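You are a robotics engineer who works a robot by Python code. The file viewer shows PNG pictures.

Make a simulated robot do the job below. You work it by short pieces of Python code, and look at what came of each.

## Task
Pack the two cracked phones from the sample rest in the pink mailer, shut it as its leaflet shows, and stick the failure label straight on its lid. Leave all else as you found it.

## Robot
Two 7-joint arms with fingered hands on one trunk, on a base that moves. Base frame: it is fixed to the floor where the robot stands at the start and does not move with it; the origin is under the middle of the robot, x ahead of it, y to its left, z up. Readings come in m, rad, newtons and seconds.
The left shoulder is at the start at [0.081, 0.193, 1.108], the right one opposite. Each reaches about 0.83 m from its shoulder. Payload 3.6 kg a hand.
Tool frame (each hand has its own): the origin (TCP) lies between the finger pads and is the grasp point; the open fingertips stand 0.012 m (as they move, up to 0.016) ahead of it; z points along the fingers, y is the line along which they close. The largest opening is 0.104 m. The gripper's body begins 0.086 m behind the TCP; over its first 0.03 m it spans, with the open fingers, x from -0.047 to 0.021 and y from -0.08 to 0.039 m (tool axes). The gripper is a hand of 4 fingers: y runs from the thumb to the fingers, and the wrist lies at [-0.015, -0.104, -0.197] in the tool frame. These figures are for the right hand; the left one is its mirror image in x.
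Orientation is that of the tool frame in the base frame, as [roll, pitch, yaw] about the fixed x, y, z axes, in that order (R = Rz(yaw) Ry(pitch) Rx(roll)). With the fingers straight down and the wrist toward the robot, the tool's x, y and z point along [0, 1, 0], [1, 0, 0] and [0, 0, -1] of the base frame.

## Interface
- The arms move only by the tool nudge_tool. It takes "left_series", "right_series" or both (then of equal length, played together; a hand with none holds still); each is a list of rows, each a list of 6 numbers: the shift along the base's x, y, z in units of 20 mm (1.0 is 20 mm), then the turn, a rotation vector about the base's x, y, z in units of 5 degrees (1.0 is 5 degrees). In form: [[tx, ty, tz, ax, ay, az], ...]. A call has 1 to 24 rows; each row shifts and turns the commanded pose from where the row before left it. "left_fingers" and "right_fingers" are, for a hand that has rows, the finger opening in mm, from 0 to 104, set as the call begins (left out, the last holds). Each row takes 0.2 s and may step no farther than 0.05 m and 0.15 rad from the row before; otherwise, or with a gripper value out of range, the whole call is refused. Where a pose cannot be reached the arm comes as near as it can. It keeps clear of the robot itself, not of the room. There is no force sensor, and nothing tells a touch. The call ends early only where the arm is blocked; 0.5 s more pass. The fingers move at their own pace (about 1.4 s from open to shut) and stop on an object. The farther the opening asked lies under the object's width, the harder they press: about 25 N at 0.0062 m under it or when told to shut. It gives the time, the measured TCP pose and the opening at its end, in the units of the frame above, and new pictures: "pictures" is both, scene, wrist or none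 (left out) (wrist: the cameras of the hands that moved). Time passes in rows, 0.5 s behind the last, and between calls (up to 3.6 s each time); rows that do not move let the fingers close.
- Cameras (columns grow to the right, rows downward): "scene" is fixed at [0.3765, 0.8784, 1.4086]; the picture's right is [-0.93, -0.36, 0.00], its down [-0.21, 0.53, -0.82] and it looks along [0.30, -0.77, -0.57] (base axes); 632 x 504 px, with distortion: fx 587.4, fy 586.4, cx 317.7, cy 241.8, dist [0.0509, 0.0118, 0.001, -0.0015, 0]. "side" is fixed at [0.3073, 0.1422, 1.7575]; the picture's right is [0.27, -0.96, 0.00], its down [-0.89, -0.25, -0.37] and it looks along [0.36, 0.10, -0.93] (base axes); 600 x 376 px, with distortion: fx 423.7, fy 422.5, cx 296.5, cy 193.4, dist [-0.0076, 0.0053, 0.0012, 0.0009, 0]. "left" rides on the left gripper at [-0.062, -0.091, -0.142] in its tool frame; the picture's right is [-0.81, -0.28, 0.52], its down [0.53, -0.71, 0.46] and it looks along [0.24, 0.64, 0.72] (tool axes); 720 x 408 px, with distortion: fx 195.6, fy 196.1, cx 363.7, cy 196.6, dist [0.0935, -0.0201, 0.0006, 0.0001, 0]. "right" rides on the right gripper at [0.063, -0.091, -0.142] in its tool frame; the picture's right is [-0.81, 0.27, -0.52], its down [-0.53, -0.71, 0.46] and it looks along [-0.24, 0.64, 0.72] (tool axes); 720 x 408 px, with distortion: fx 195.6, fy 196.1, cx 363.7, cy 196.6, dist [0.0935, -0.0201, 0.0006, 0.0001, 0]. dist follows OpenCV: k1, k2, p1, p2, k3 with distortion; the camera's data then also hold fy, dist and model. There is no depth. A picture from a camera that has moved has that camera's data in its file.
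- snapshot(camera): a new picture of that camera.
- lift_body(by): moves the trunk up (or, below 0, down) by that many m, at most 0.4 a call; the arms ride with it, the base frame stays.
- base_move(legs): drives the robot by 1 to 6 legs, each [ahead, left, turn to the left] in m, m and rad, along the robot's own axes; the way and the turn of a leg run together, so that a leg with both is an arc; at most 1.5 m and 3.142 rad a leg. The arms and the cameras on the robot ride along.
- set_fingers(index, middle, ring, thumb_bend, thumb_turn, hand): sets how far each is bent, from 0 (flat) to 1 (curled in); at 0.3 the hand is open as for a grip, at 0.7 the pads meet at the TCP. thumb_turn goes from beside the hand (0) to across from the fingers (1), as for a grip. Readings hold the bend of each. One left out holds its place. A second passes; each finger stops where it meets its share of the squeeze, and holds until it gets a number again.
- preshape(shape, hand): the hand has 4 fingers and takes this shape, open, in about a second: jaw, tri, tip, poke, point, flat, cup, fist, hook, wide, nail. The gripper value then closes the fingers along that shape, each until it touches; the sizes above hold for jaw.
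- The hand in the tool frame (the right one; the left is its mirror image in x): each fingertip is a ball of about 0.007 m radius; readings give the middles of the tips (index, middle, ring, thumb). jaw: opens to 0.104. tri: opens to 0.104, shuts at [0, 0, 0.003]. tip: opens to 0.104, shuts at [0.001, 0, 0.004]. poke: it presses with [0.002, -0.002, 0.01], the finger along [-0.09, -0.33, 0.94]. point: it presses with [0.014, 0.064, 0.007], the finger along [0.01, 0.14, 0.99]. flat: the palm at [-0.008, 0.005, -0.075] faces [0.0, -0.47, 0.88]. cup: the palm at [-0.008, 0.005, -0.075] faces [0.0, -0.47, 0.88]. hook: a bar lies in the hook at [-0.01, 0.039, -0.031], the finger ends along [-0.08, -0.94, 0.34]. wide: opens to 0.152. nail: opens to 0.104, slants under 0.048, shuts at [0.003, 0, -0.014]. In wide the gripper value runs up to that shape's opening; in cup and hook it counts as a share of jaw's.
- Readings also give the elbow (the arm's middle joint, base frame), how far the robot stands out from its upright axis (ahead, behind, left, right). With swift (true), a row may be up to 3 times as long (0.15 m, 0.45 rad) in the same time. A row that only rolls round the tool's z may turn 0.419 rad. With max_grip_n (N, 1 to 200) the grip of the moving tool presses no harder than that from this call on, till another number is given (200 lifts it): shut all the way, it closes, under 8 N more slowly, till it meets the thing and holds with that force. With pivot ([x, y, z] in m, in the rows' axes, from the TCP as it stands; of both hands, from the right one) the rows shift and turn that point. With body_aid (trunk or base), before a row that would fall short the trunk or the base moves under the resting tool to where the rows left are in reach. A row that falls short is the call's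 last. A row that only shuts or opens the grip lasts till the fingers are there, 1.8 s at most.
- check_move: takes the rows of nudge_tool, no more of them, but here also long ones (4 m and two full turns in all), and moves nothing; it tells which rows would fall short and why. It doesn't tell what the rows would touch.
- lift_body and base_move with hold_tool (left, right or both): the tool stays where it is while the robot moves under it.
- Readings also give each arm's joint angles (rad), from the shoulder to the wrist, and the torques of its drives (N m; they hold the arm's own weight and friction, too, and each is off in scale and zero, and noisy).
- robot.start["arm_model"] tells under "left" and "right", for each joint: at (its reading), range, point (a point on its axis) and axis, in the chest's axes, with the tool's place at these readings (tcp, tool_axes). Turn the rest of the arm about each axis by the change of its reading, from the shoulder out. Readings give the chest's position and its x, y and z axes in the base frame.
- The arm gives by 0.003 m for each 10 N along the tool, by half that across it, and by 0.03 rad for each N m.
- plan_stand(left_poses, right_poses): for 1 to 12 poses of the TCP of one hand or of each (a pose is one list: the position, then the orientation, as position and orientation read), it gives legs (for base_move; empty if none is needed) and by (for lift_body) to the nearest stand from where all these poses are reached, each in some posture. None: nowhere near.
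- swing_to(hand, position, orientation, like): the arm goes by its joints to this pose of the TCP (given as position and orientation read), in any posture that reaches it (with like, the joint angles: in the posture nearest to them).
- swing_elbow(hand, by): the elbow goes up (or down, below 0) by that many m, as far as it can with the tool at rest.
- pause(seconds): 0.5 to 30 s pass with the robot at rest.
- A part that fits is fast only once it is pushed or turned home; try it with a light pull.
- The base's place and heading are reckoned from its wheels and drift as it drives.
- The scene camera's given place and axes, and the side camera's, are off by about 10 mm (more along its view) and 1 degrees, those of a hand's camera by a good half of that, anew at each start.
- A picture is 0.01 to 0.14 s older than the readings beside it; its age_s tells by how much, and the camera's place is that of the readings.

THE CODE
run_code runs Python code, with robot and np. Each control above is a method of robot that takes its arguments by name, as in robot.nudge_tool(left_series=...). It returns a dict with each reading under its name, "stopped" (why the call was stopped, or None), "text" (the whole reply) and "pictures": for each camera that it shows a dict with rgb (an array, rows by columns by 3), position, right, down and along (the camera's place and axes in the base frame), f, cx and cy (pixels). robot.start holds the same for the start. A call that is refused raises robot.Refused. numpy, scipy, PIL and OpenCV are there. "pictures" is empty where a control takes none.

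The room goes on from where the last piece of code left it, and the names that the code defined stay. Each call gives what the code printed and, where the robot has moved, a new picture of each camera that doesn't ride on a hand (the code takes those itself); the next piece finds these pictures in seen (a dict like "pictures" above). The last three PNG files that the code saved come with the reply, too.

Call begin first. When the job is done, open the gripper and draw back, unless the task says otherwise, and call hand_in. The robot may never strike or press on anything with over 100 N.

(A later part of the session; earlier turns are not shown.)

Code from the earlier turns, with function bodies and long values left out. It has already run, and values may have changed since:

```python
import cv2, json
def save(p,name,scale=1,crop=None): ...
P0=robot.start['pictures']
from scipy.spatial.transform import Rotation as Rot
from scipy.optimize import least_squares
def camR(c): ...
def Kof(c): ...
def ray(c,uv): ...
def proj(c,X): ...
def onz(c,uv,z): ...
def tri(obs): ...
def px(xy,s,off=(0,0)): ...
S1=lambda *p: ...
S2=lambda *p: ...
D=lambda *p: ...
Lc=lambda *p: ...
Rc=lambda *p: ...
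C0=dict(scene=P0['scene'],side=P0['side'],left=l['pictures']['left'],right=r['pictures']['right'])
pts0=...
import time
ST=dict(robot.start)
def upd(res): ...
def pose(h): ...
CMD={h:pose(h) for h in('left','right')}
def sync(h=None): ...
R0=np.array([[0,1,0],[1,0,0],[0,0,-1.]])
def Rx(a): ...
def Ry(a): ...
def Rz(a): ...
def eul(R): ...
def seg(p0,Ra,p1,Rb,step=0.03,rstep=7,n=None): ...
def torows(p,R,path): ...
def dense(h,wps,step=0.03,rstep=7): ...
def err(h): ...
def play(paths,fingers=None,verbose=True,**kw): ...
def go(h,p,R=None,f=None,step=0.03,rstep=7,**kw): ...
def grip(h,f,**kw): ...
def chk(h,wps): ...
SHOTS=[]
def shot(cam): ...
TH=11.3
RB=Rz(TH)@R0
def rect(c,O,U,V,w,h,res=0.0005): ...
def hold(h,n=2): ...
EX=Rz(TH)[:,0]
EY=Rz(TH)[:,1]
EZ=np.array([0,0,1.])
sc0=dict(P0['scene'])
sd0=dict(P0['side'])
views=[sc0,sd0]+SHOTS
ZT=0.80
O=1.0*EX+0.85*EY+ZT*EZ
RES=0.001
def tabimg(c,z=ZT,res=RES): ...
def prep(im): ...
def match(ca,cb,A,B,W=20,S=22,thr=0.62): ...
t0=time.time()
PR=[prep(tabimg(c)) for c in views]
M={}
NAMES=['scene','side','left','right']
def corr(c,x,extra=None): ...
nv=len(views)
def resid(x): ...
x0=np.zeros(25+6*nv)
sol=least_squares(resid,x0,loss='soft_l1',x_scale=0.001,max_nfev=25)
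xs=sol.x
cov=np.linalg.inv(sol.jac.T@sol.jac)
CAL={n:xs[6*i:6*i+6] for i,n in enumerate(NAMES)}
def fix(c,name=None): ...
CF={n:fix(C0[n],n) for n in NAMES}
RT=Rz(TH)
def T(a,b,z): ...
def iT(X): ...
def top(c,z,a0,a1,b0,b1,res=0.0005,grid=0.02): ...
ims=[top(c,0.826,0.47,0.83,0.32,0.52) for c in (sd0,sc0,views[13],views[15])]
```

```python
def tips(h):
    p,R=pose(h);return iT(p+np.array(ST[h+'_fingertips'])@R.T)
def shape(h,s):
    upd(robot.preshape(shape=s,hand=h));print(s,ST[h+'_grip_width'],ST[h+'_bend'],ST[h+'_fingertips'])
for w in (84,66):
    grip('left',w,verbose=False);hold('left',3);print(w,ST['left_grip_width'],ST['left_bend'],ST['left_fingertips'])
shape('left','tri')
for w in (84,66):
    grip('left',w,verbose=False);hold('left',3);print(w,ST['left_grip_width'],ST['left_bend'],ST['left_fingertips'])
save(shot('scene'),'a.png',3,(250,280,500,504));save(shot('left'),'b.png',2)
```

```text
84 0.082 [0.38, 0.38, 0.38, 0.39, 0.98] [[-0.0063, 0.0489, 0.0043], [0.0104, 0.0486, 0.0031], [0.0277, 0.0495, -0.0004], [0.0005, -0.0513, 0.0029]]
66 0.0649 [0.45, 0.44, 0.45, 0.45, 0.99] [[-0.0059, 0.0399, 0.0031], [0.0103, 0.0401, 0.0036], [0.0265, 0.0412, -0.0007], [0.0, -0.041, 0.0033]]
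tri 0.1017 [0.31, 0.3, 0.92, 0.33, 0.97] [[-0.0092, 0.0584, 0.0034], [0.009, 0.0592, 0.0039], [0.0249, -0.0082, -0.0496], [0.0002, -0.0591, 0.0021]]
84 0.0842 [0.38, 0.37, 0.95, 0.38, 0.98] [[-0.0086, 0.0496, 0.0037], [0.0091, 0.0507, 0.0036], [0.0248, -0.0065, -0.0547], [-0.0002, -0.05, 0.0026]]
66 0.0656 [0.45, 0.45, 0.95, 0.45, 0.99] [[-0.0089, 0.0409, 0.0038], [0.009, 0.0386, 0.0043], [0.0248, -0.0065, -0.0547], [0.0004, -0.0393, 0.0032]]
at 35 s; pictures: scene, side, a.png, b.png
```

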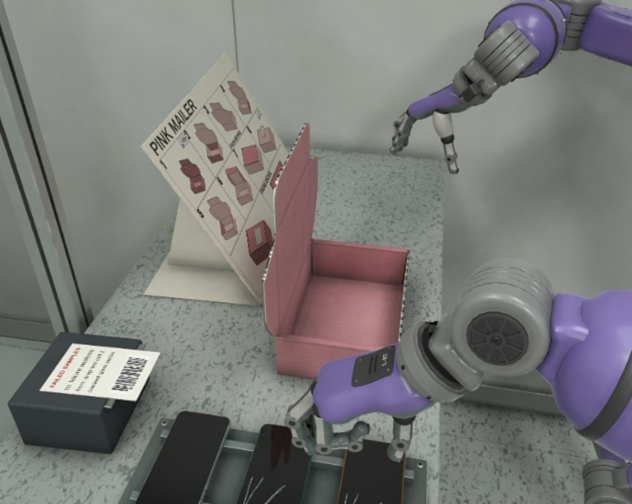

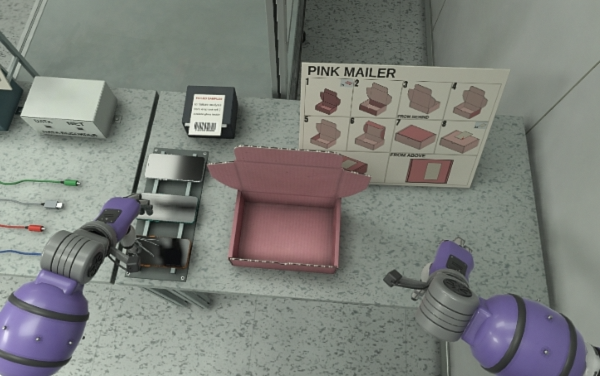

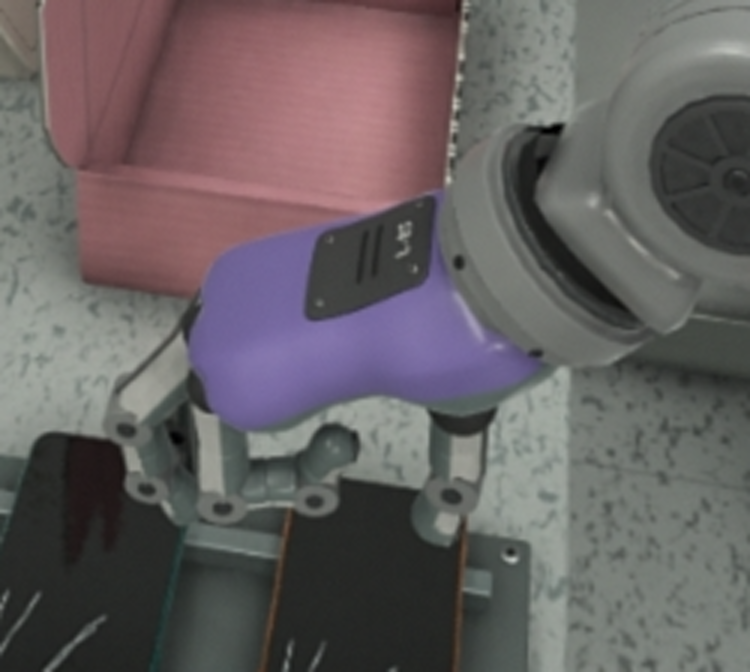

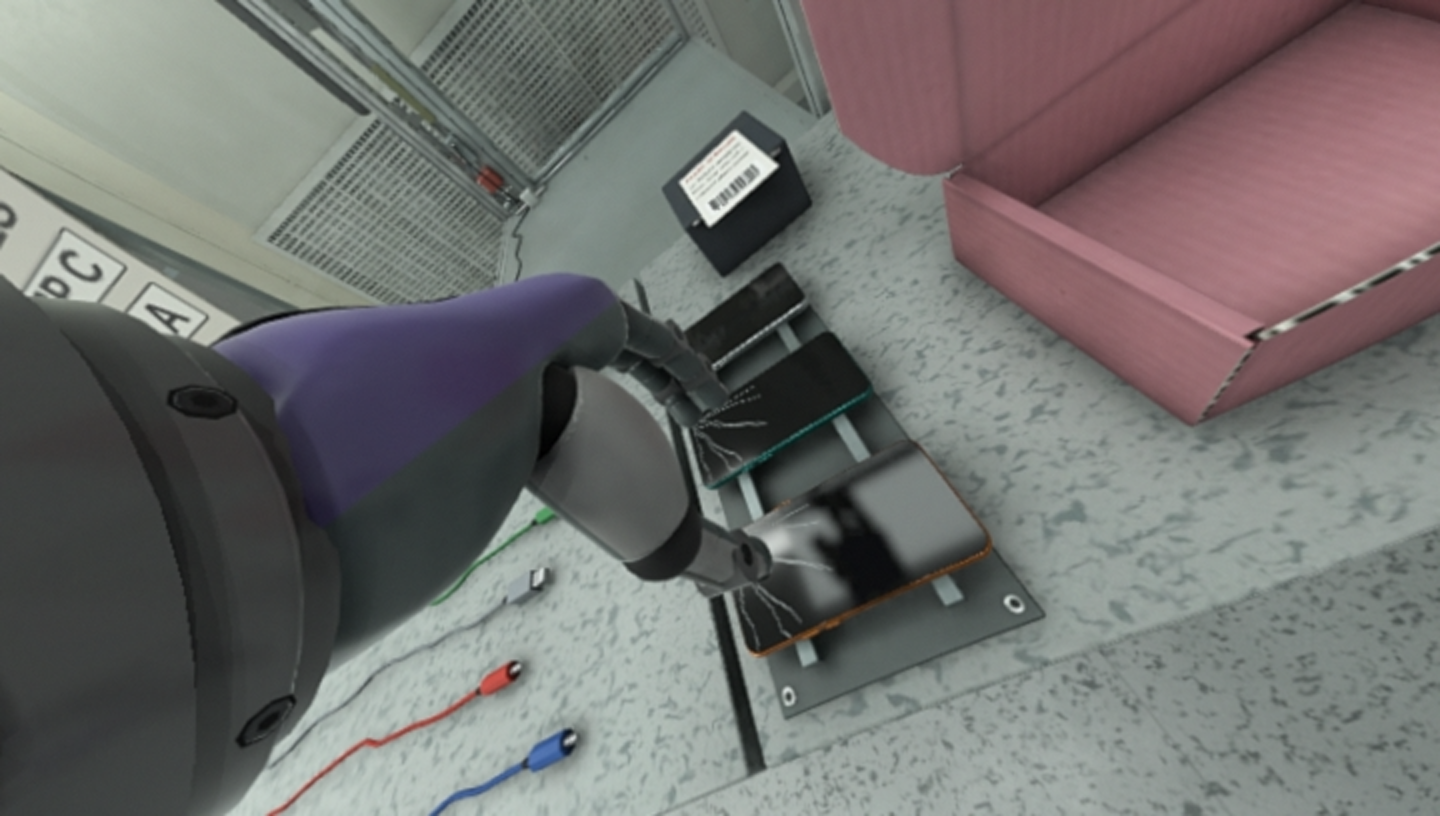

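```python
def goT(h,abz,R=None,**kw):
    kw.setdefault('verbose',False)
    r=go(h,T(*abz),R,**kw); rep(h); return r
def rep(h): print(h,'t',ST['t'],'T',iT(ST[h+'_position']),'errT',np.round(iT(err(h)[0]),1),np.round(iT(err(h)[1]),1),'w',ST[h+'_grip_width'],'elbowT',np.round(iT(ST[h+'_elbow']),3))
def exact(h,abz,R=None,n=1,**kw):
    goT(h,abz,R,**kw)
    for i in range(n):
        e=T(*abz)-pose(h)[0]
        if np.linalg.norm(e)<0.0008 or np.linalg.norm(e)>0.008: break
        go(h,CMD[h][0]+e,None,verbose=False);rep(h)
exact('left',(0.5395,0.4085,0.86),RB,f=86,step=0.015)
exact('left',(0.5395,0.4085,0.8255),RB,step=0.008)
print(tips('left'))
save(shot('left'),'a.png',3,(280,120,600,408));save(shot('scene'),'b.png',3,(250,300,500,504))
```

```text
left t 36.7 T [0.5371 0.4077 0.862 ] errT [-2.4 -0.8  2. ] [-0.1 -0.3 -0. ] w 0.0877 elbowT [0.147 0.482 1.053]
left t 37.3 T [0.5393 0.4081 0.8587] errT [-2.6 -1.2  0.7] [-0.2 -0.   0.1] w 0.0877 elbowT [0.149 0.48  1.055]
left t 38.6 T [0.5391 0.4082 0.8272] errT [-0.4 -0.3  1.7] [-0.2 -0.   0.1] w 0.0877 elbowT [0.153 0.482 1.063]
left t 39.1 T [0.5383 0.4076 0.8239] errT [-1.6 -1.2  0.1] [-0.2 -0.   0.1] w 0.0877 elbowT [0.153 0.482 1.063]
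[[0.5881 0.3988 0.8201]
 [0.5884 0.4169 0.8196]
 [0.5318 0.4326 0.8785]
 [0.4878 0.4082 0.8209]]
at 39 s; pictures: scene, side, a.png, b.png
```

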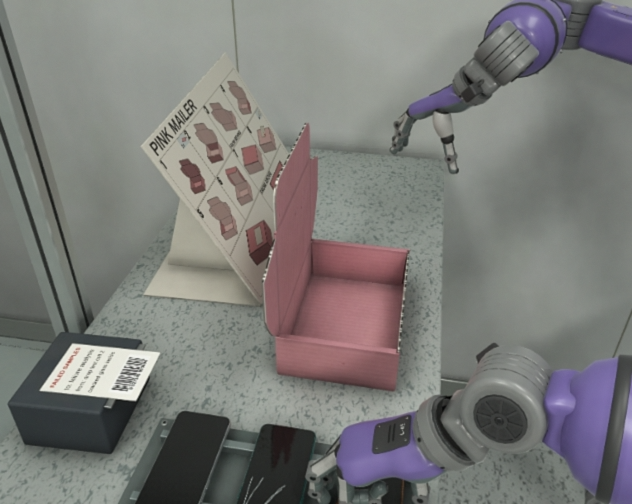

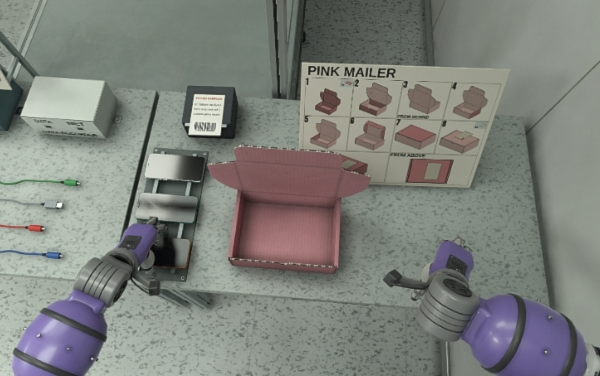

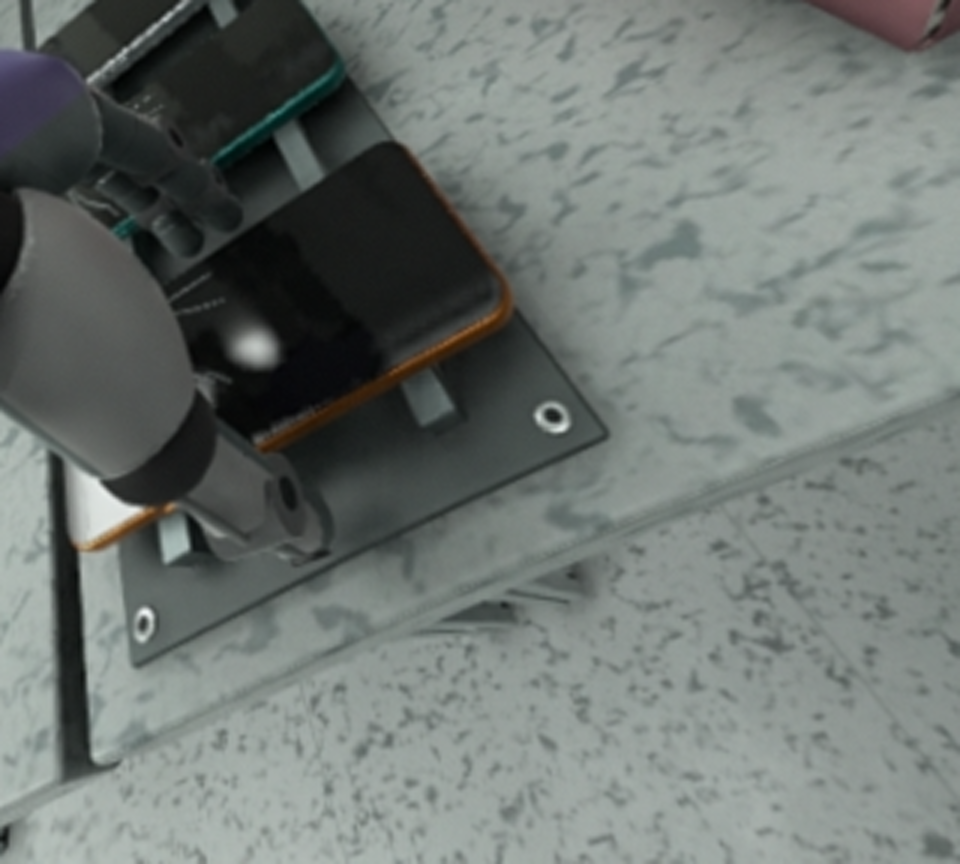

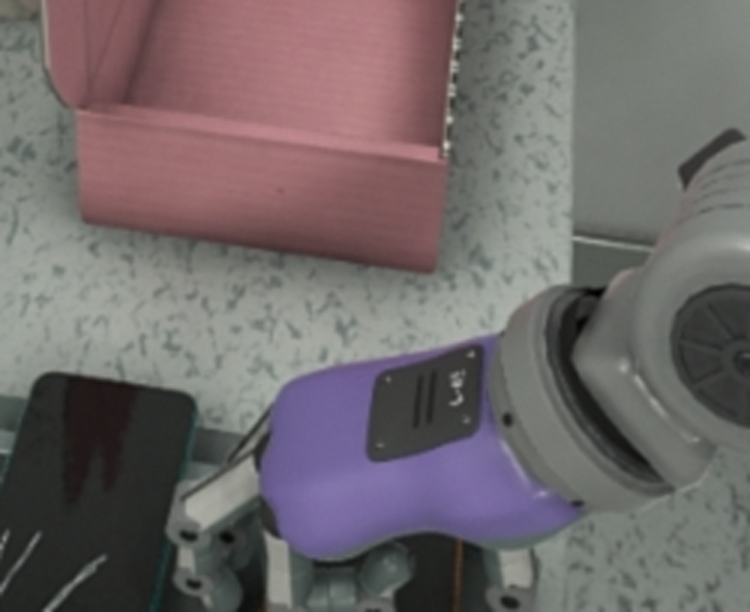

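```python
go('left',CMD['left'][0]+T(0.001,0.0005,0.0006),verbose=False)
grip('left',0,max_grip_n=15);hold('left',2);print(ST['left_grip_width'],tips('left'))
goT('left',iT(CMD['left'][0])+[0,0,0.03],step=0.006);print(tips('left'))
save(shot('left'),'a.png',3,(280,120,600,408));save(shot('scene'),'b.png',3,(250,300,500,504))
```

```text
left t 41.1 p [0.4488 0.5057 0.8244] err [-1.4 -1.7  0. ] [-0.2 -0.1  0.1] w 0.065
0.063 [[0.5768 0.4002 0.8203]
 [0.576  0.4165 0.8205]
 [0.5333 0.4336 0.8884]
 [0.4993 0.4078 0.8217]]
left t 43.3 T [0.5393 0.4092 0.855 ] errT [-1.5 -0.2  0.6] [-0.2 -0.   0.1] w 0.0252 elbowT [0.152 0.479 1.059]
[[0.5595 0.4002 0.8514]
 [0.5586 0.4178 0.8506]
 [0.5321 0.4342 0.9106]
 [0.5207 0.4082 0.8523]]
at 44 s; pictures: scene, side, a.png, b.png
```

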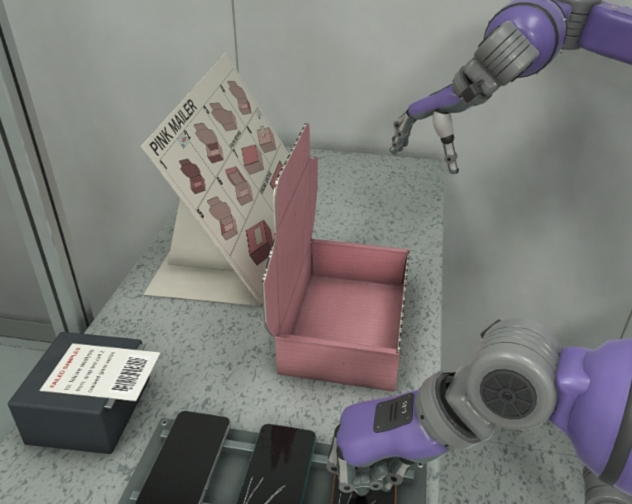

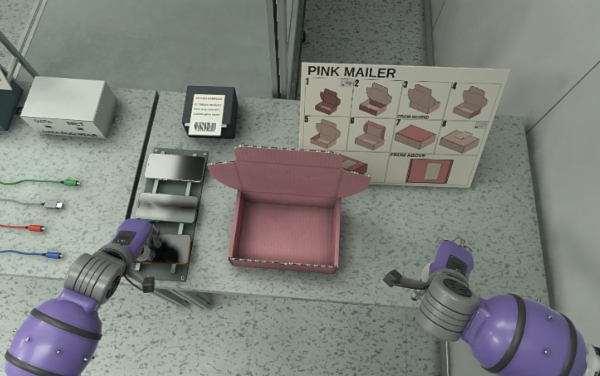

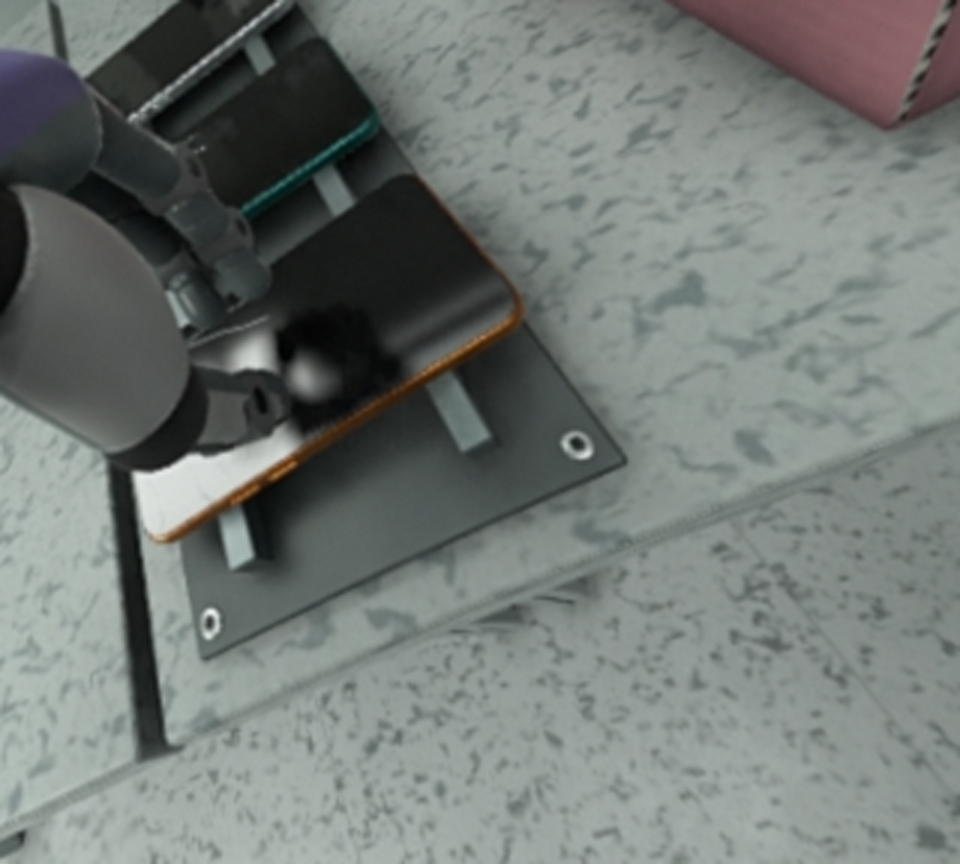

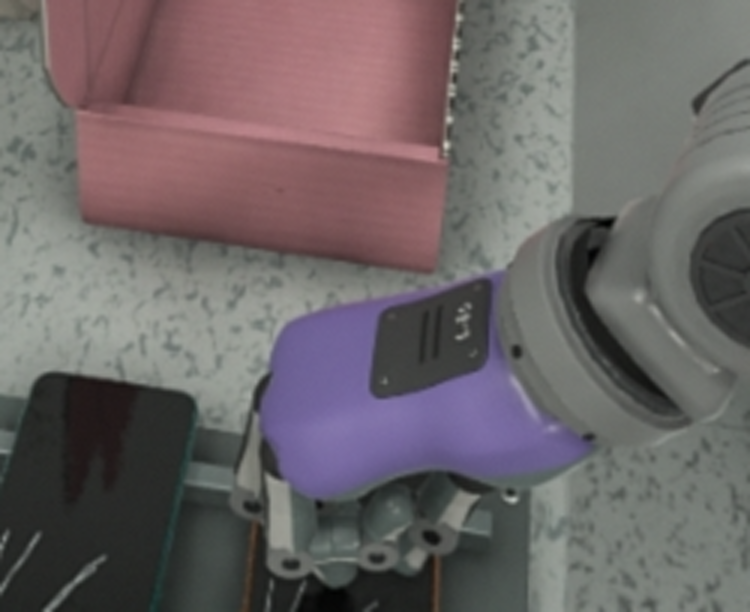

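```python
cl=SHOTS[-2];cs=SHOTS[-1];cd=shot('side')
ims=[top(c,0.826,0.47,0.73,0.32,0.52,res=0.0004) for c in (cd,cs,cl)]
save(np.hstack(ims),'a.png');save(cl,'b.png',2)
upd(robot.pause(seconds=0.5));print(ST['left_grip_width'],tips('left'),ST['left_bend'])
```

```text
0.0 [[0.5437 0.3996 0.8522]
 [0.5432 0.4173 0.8508]
 [0.5322 0.434  0.9107]
 [0.5321 0.4089 0.8521]] [0.7, 0.71, 0.95, 0.7, 1.0]
at 45 s; pictures: scene, side, a.png, b.png
```

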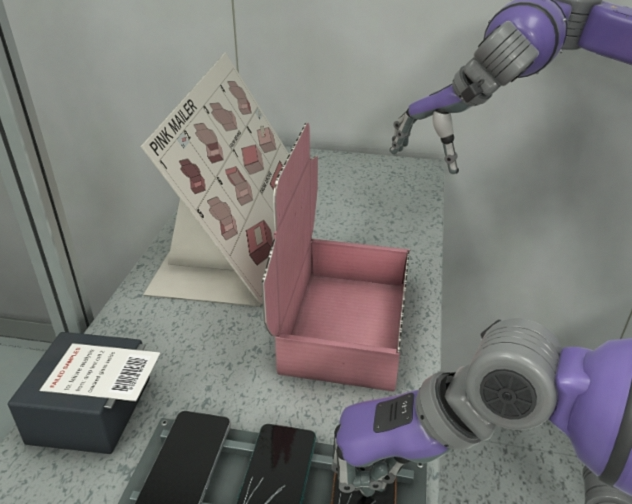

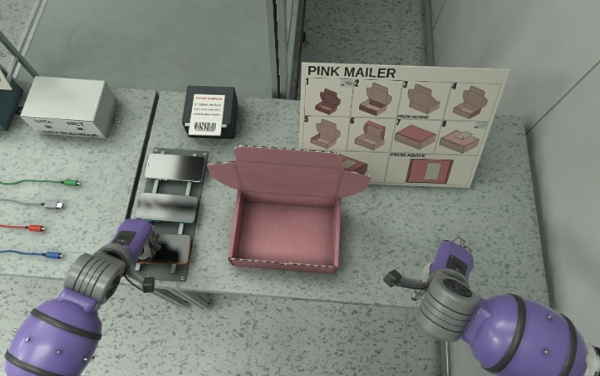

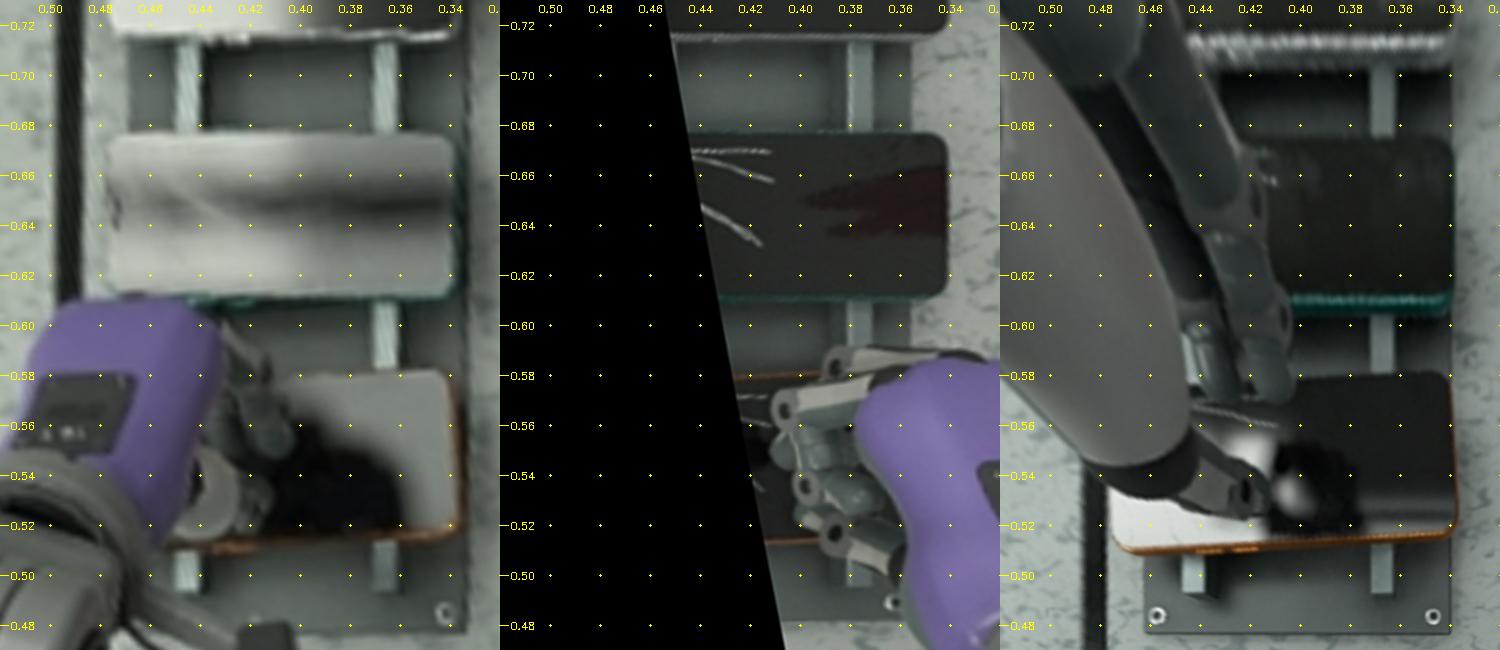

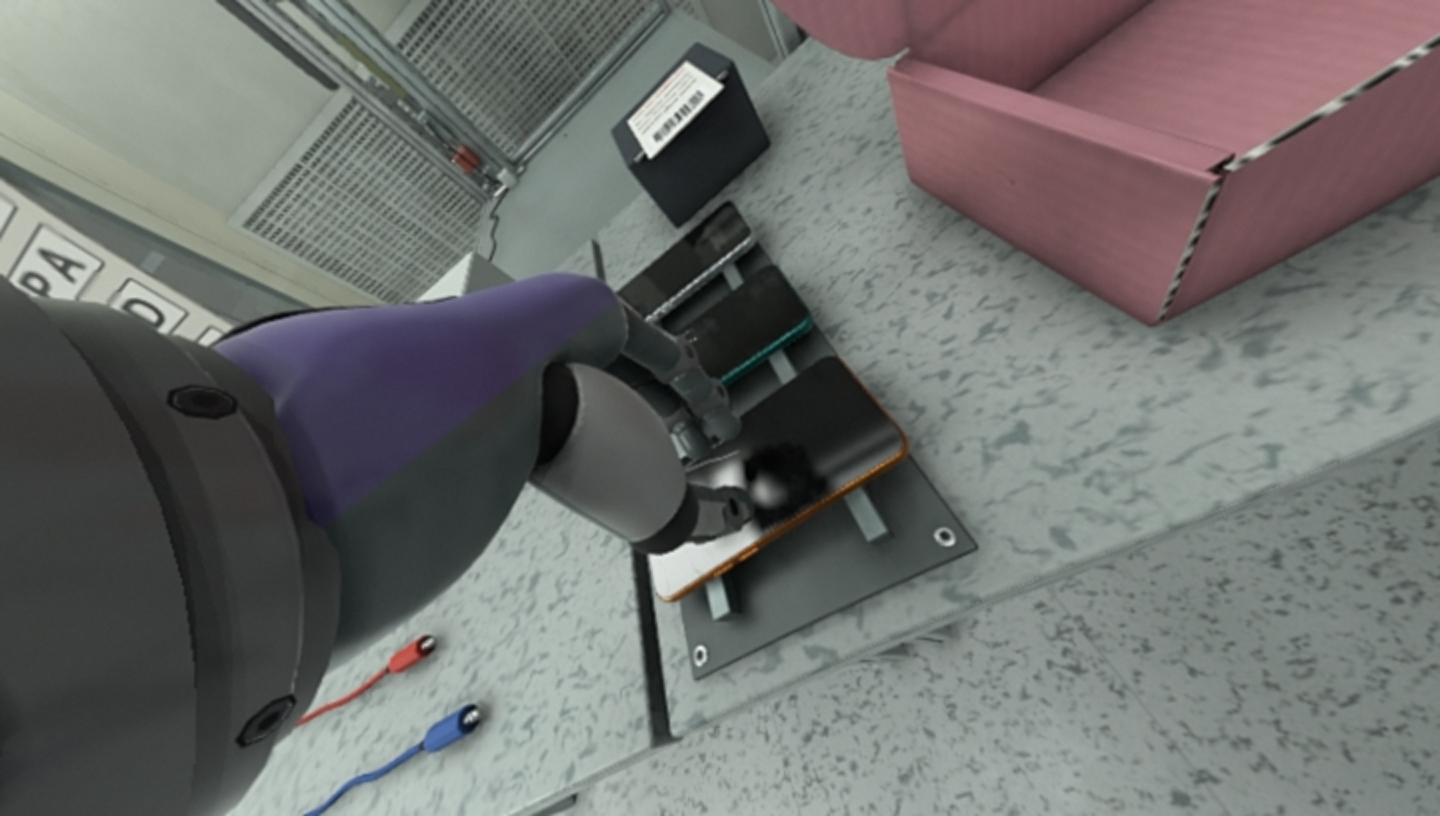

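```python
grip('left',86,verbose=False)
Rp=Rz(TH+3)@R0
exact('left',(0.5462,0.4075,0.845),Rp,step=0.01)
exact('left',(0.5462,0.4075,0.8195),Rp,step=0.006)
print(tips('left'))
c1=shot('left')
grip('left',0,max_grip_n=12);print(ST['left_grip_width'],tips('left'));hold('left',3);print(ST['left_grip_width'],tips('left'))
c2=shot('left')
save(np.hstack([c1['rgb'][150:330,310:480],c2['rgb'][150:330,310:480]]),'a.png',5)
```

```text
left t 46.3 T [0.5452 0.4081 0.8452] errT [-1.   0.6  0.2] [-0.2 -0.  -0.3] w 0.0851 elbowT [0.158 0.479 1.066]
left t 46.9 T [0.5455 0.4064 0.8447] errT [-1.7 -0.5 -0.1] [-0.2 -0.  -0.3] w 0.0851 elbowT [0.16  0.479 1.067]
left t 48.3 T [0.543  0.4062 0.8206] errT [-3.2 -1.3  1.1] [-0.2 -0.  -0.3] w 0.0851 elbowT [0.159 0.479 1.067]
left t 48.8 T [0.5486 0.4071 0.8195] errT [-0.8 -1.7  1.1] [-0.2 -0.1 -0.3] w 0.085 elbowT [0.164 0.48  1.071]
[[0.5986 0.4006 0.8155]
 [0.5979 0.4179 0.8158]
 [0.5401 0.4318 0.8751]
 [0.4971 0.4047 0.8166]]
left t 50.1 p [0.4571 0.5064 0.819 ] err [-1.5 -2.2  0.6] [-0.2 -0.1 -0.3] w 0.0635
0.0635 [[0.5864 0.3998 0.8149]
 [0.5853 0.4181 0.8148]
 [0.5388 0.4316 0.8757]
 [0.5076 0.4046 0.8154]]
0.063 [[0.5866 0.3997 0.8148]
 [0.5848 0.4169 0.8147]
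 [0.5401 0.4321 0.8847]
 [0.5078 0.4046 0.8153]]
at 51 s; pictures: scene, side, a.png
```

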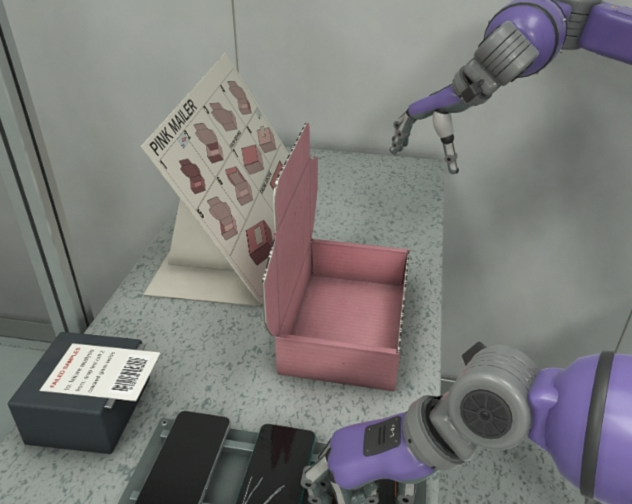

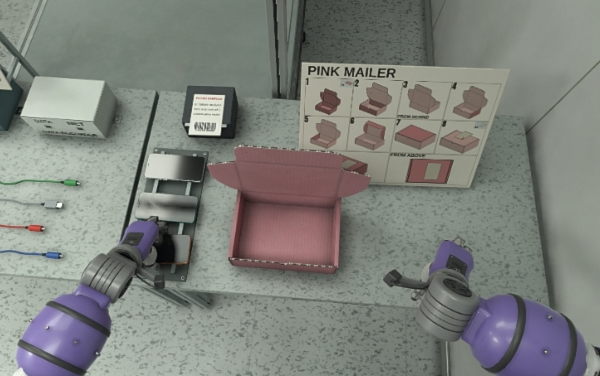

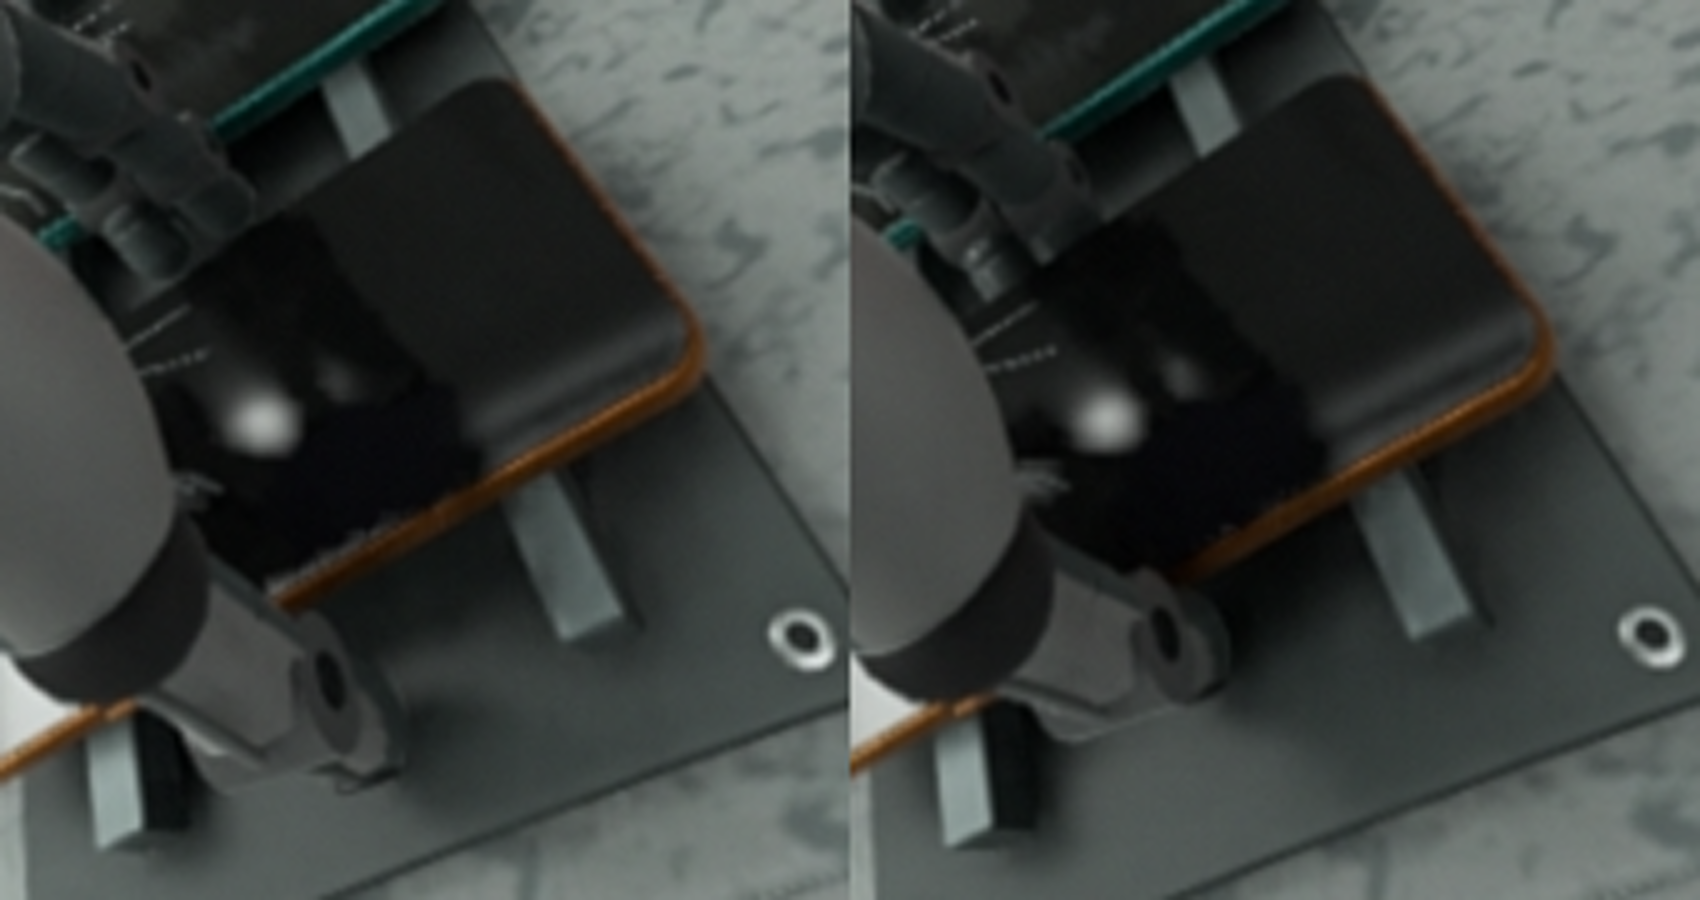

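```python
goT('left',iT(CMD['left'][0])+[0,0,0.012],step=0.003);print(tips('left'))
hold('left',4);print(ST['left_grip_width'],tips('left'))
c1=shot('left')
save(np.hstack([c1['rgb'][150:330,310:480],c2['rgb'][150:330,310:480]]),'a.png',5)
```

```text
left t 52.3 T [0.5489 0.4068 0.8313] errT [-0.5 -2.   0.9] [-0.2 -0.1 -0.4] w 0.063 elbowT [0.162 0.481 1.065]
[[0.5877 0.3995 0.8272]
 [0.5861 0.4166 0.8271]
 [0.5438 0.4321 0.8975]
 [0.509  0.4045 0.8276]]
0.0614 [[0.587  0.4022 0.8256]
 [0.5861 0.4188 0.8251]
 [0.5431 0.4334 0.896 ]
 [0.5082 0.4049 0.8267]]
at 53 s; pictures: scene, side, a.png
```

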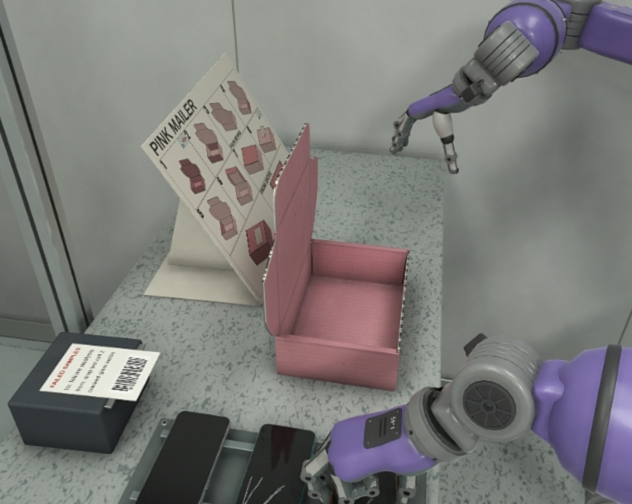

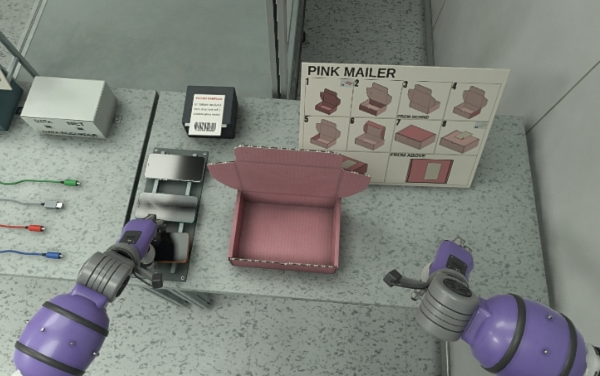

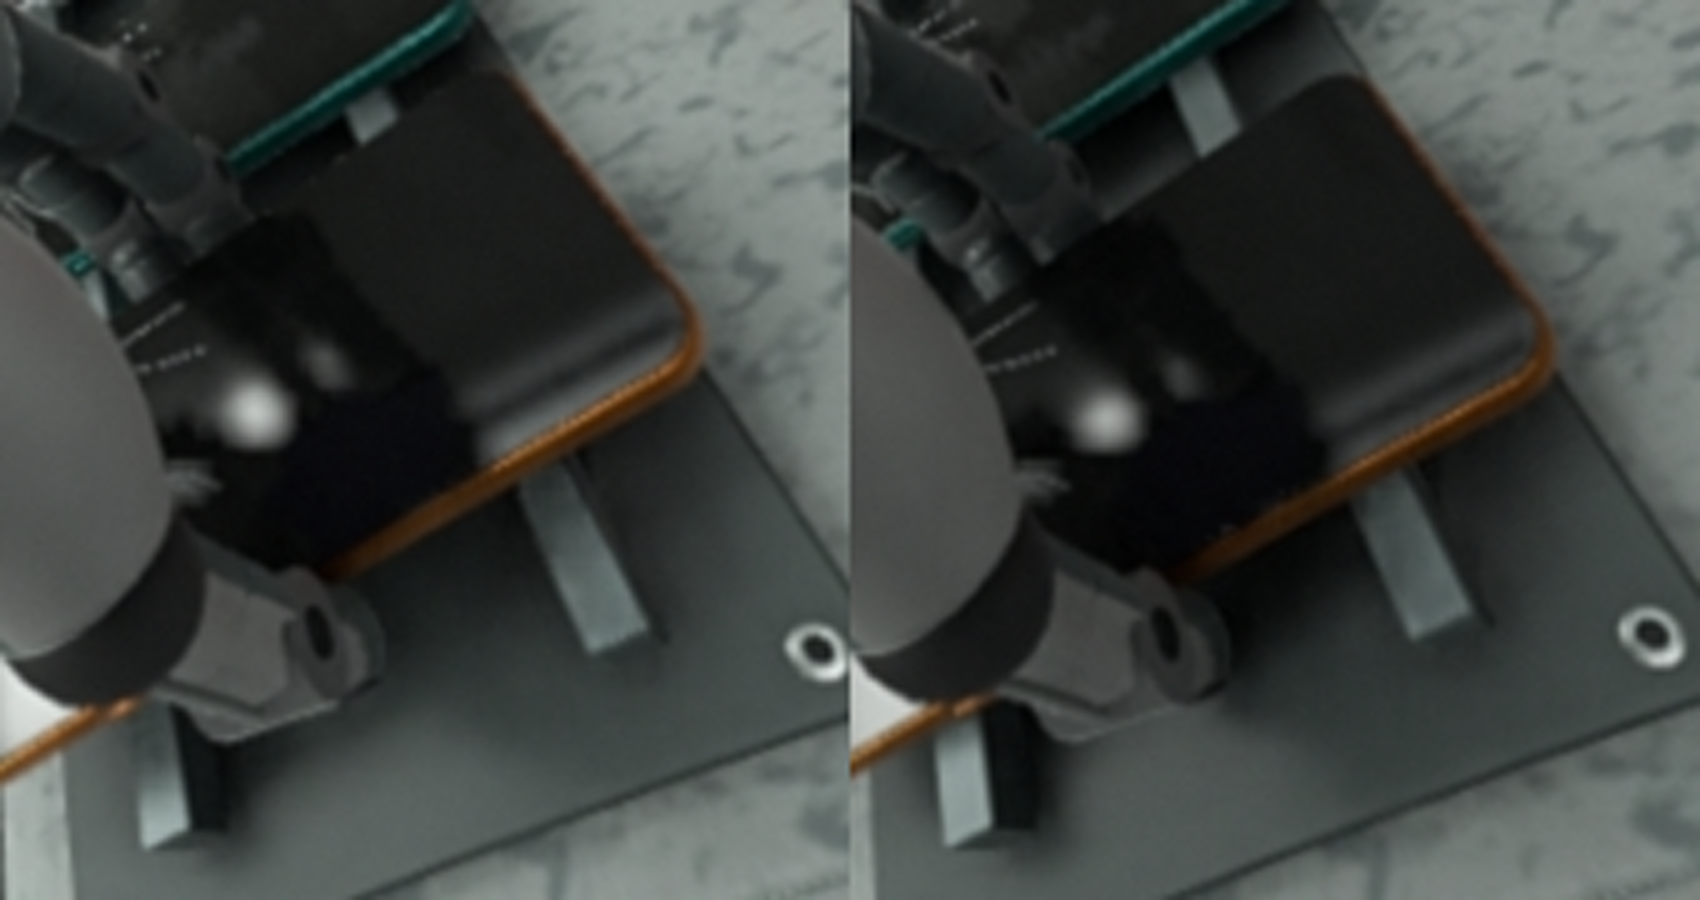

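```python
wp=[(T(0.549,0.408,0.895),RB),(T(0.59,0.25,0.895),RB),(T(0.602,0.1235,0.895),RB),(T(0.602,0.1235,0.815),RB)]
print(chk('left',wp))
play({'left':dense('left',wp[:1],step=0.01)});print(tips('left'))
play({'left':dense('left',wp[1:3],step=0.015)});rep('left');print(tips('left'))
save(shot('left'),'a.png',2);save(shot('right'),'b.png',2)
```

```text
every row is in reach
left fingertips at the last pose, as now bent (base frame): [[0.604, 0.238, 0.811], [0.6, 0.255, 0.811], [0.556, 0.262, 0.881], [0.526, 0.23, 0.812]]
left t 55.0 p [0.4583 0.508  0.8945] err [-0.1  0.3 -0.5] [0.  0.2 0.1] w 0.0617
[[0.5859 0.4004 0.8901]
 [0.5873 0.4173 0.8897]
 [0.5453 0.4336 0.9608]
 [0.5084 0.4083 0.8914]]
left t 59.5 p [0.565  0.2389 0.8951] err [-1.1 -0.2  0.1] [0.  0.3 0.1] w 0.0501
left t 59.5 T [0.6009 0.1236 0.8951] errT [-1.1  0.1  0.1] [0.1 0.3 0.1] w 0.0501 elbowT [0.348 0.364 1.183]
[[0.635  0.113  0.8918]
 [0.6289 0.1324 0.8915]
 [0.5973 0.1488 0.9614]
 [0.5659 0.1226 0.8924]]
at 59 s; pictures: scene, side, a.png, b.png
```

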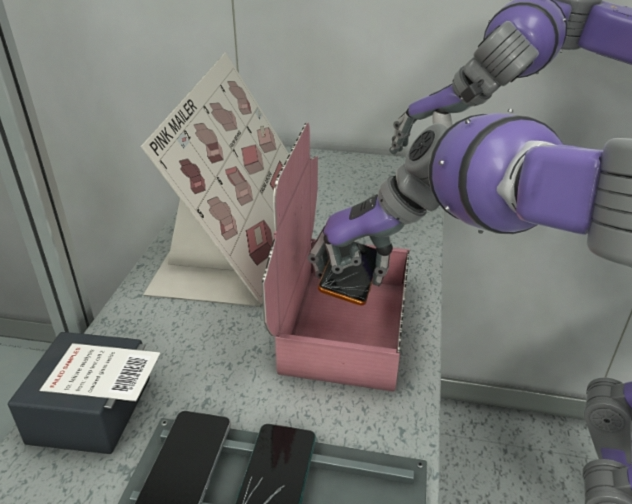

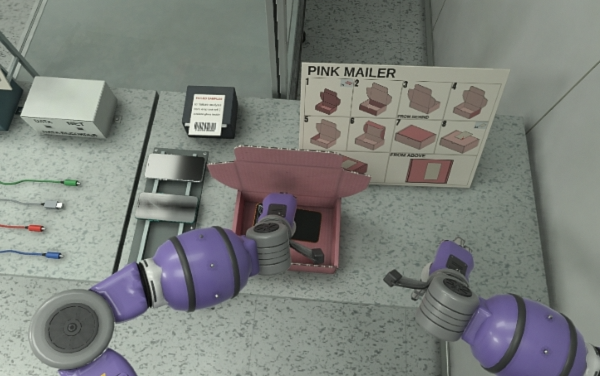

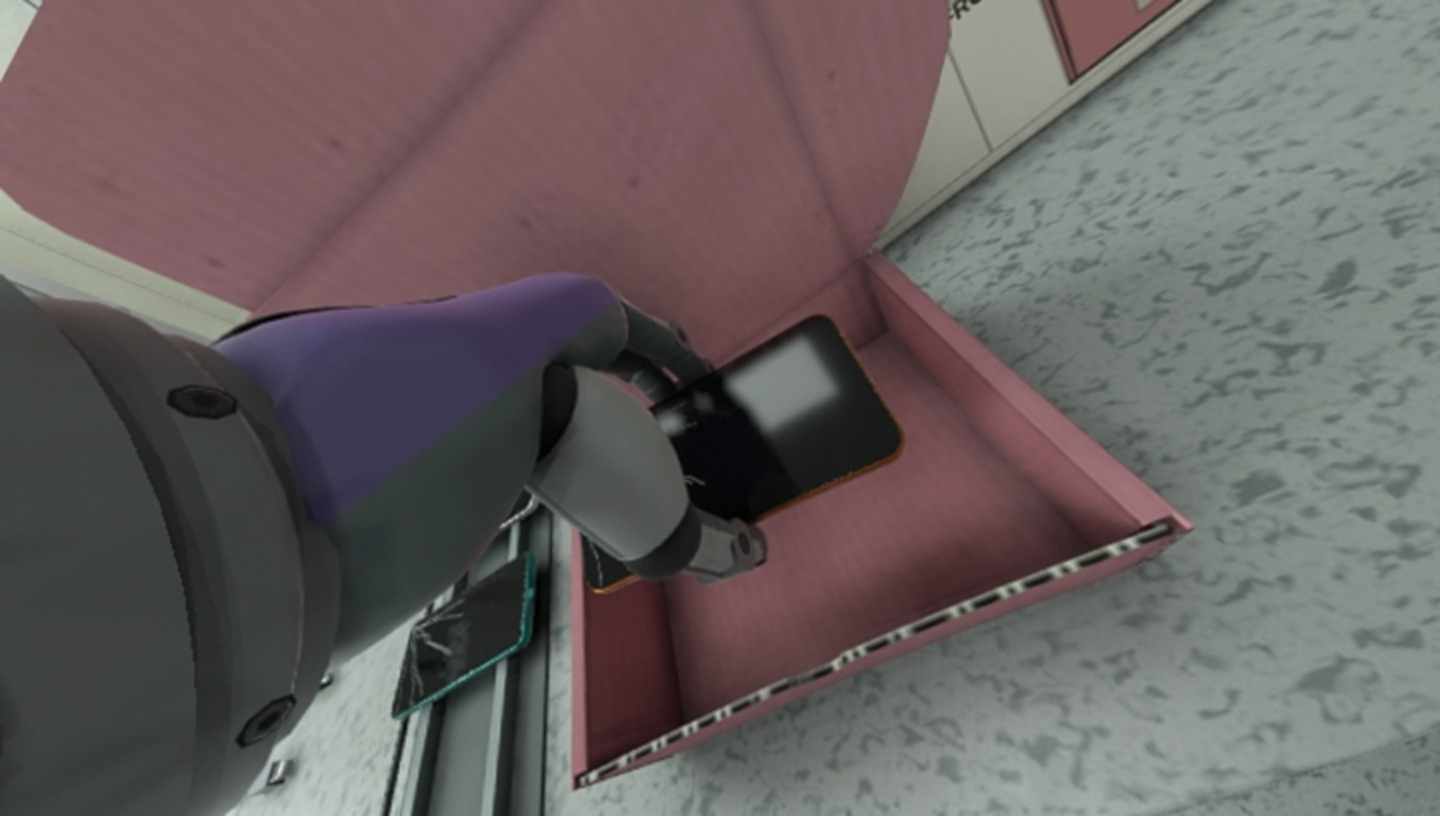

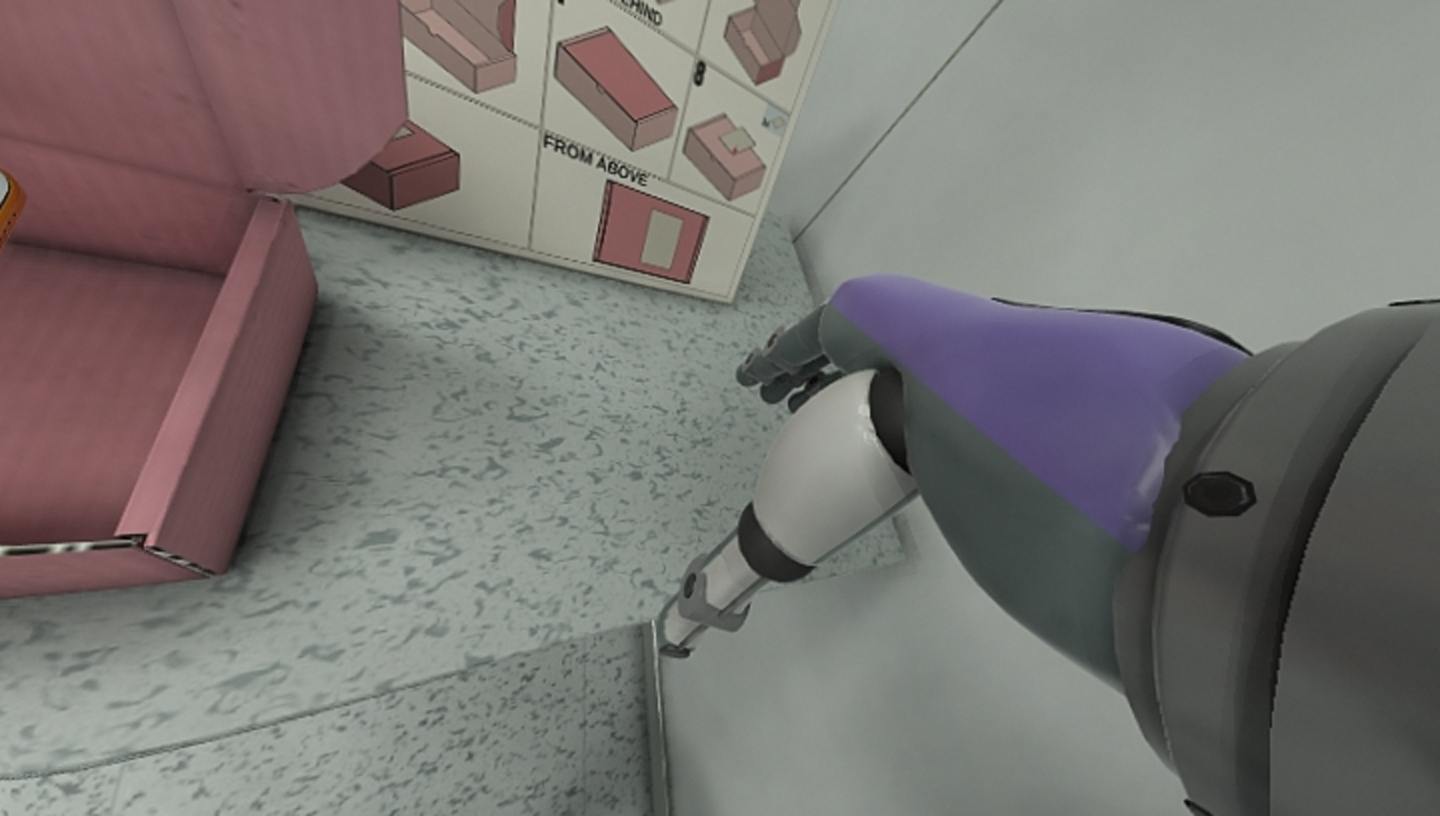

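```python
goT('left',(0.602,0.1235,0.8165),step=0.012);print(tips('left'))
save(shot('left'),'a.png',2);save(shot('scene'),'b.png',4,(250,200,450,400))
```

```text
left t 61.3 T [0.6009 0.123  0.8175] errT [-1.1 -0.5  1. ] [-0.1 -0.1 -0.1] w 0.05 elbowT [0.366 0.358 1.154]
[[0.6347 0.1153 0.8143]
 [0.629  0.1318 0.814 ]
 [0.597  0.1484 0.8838]
 [0.566  0.1222 0.8145]]
at 61 s; pictures: scene, side, a.png, b.png
```

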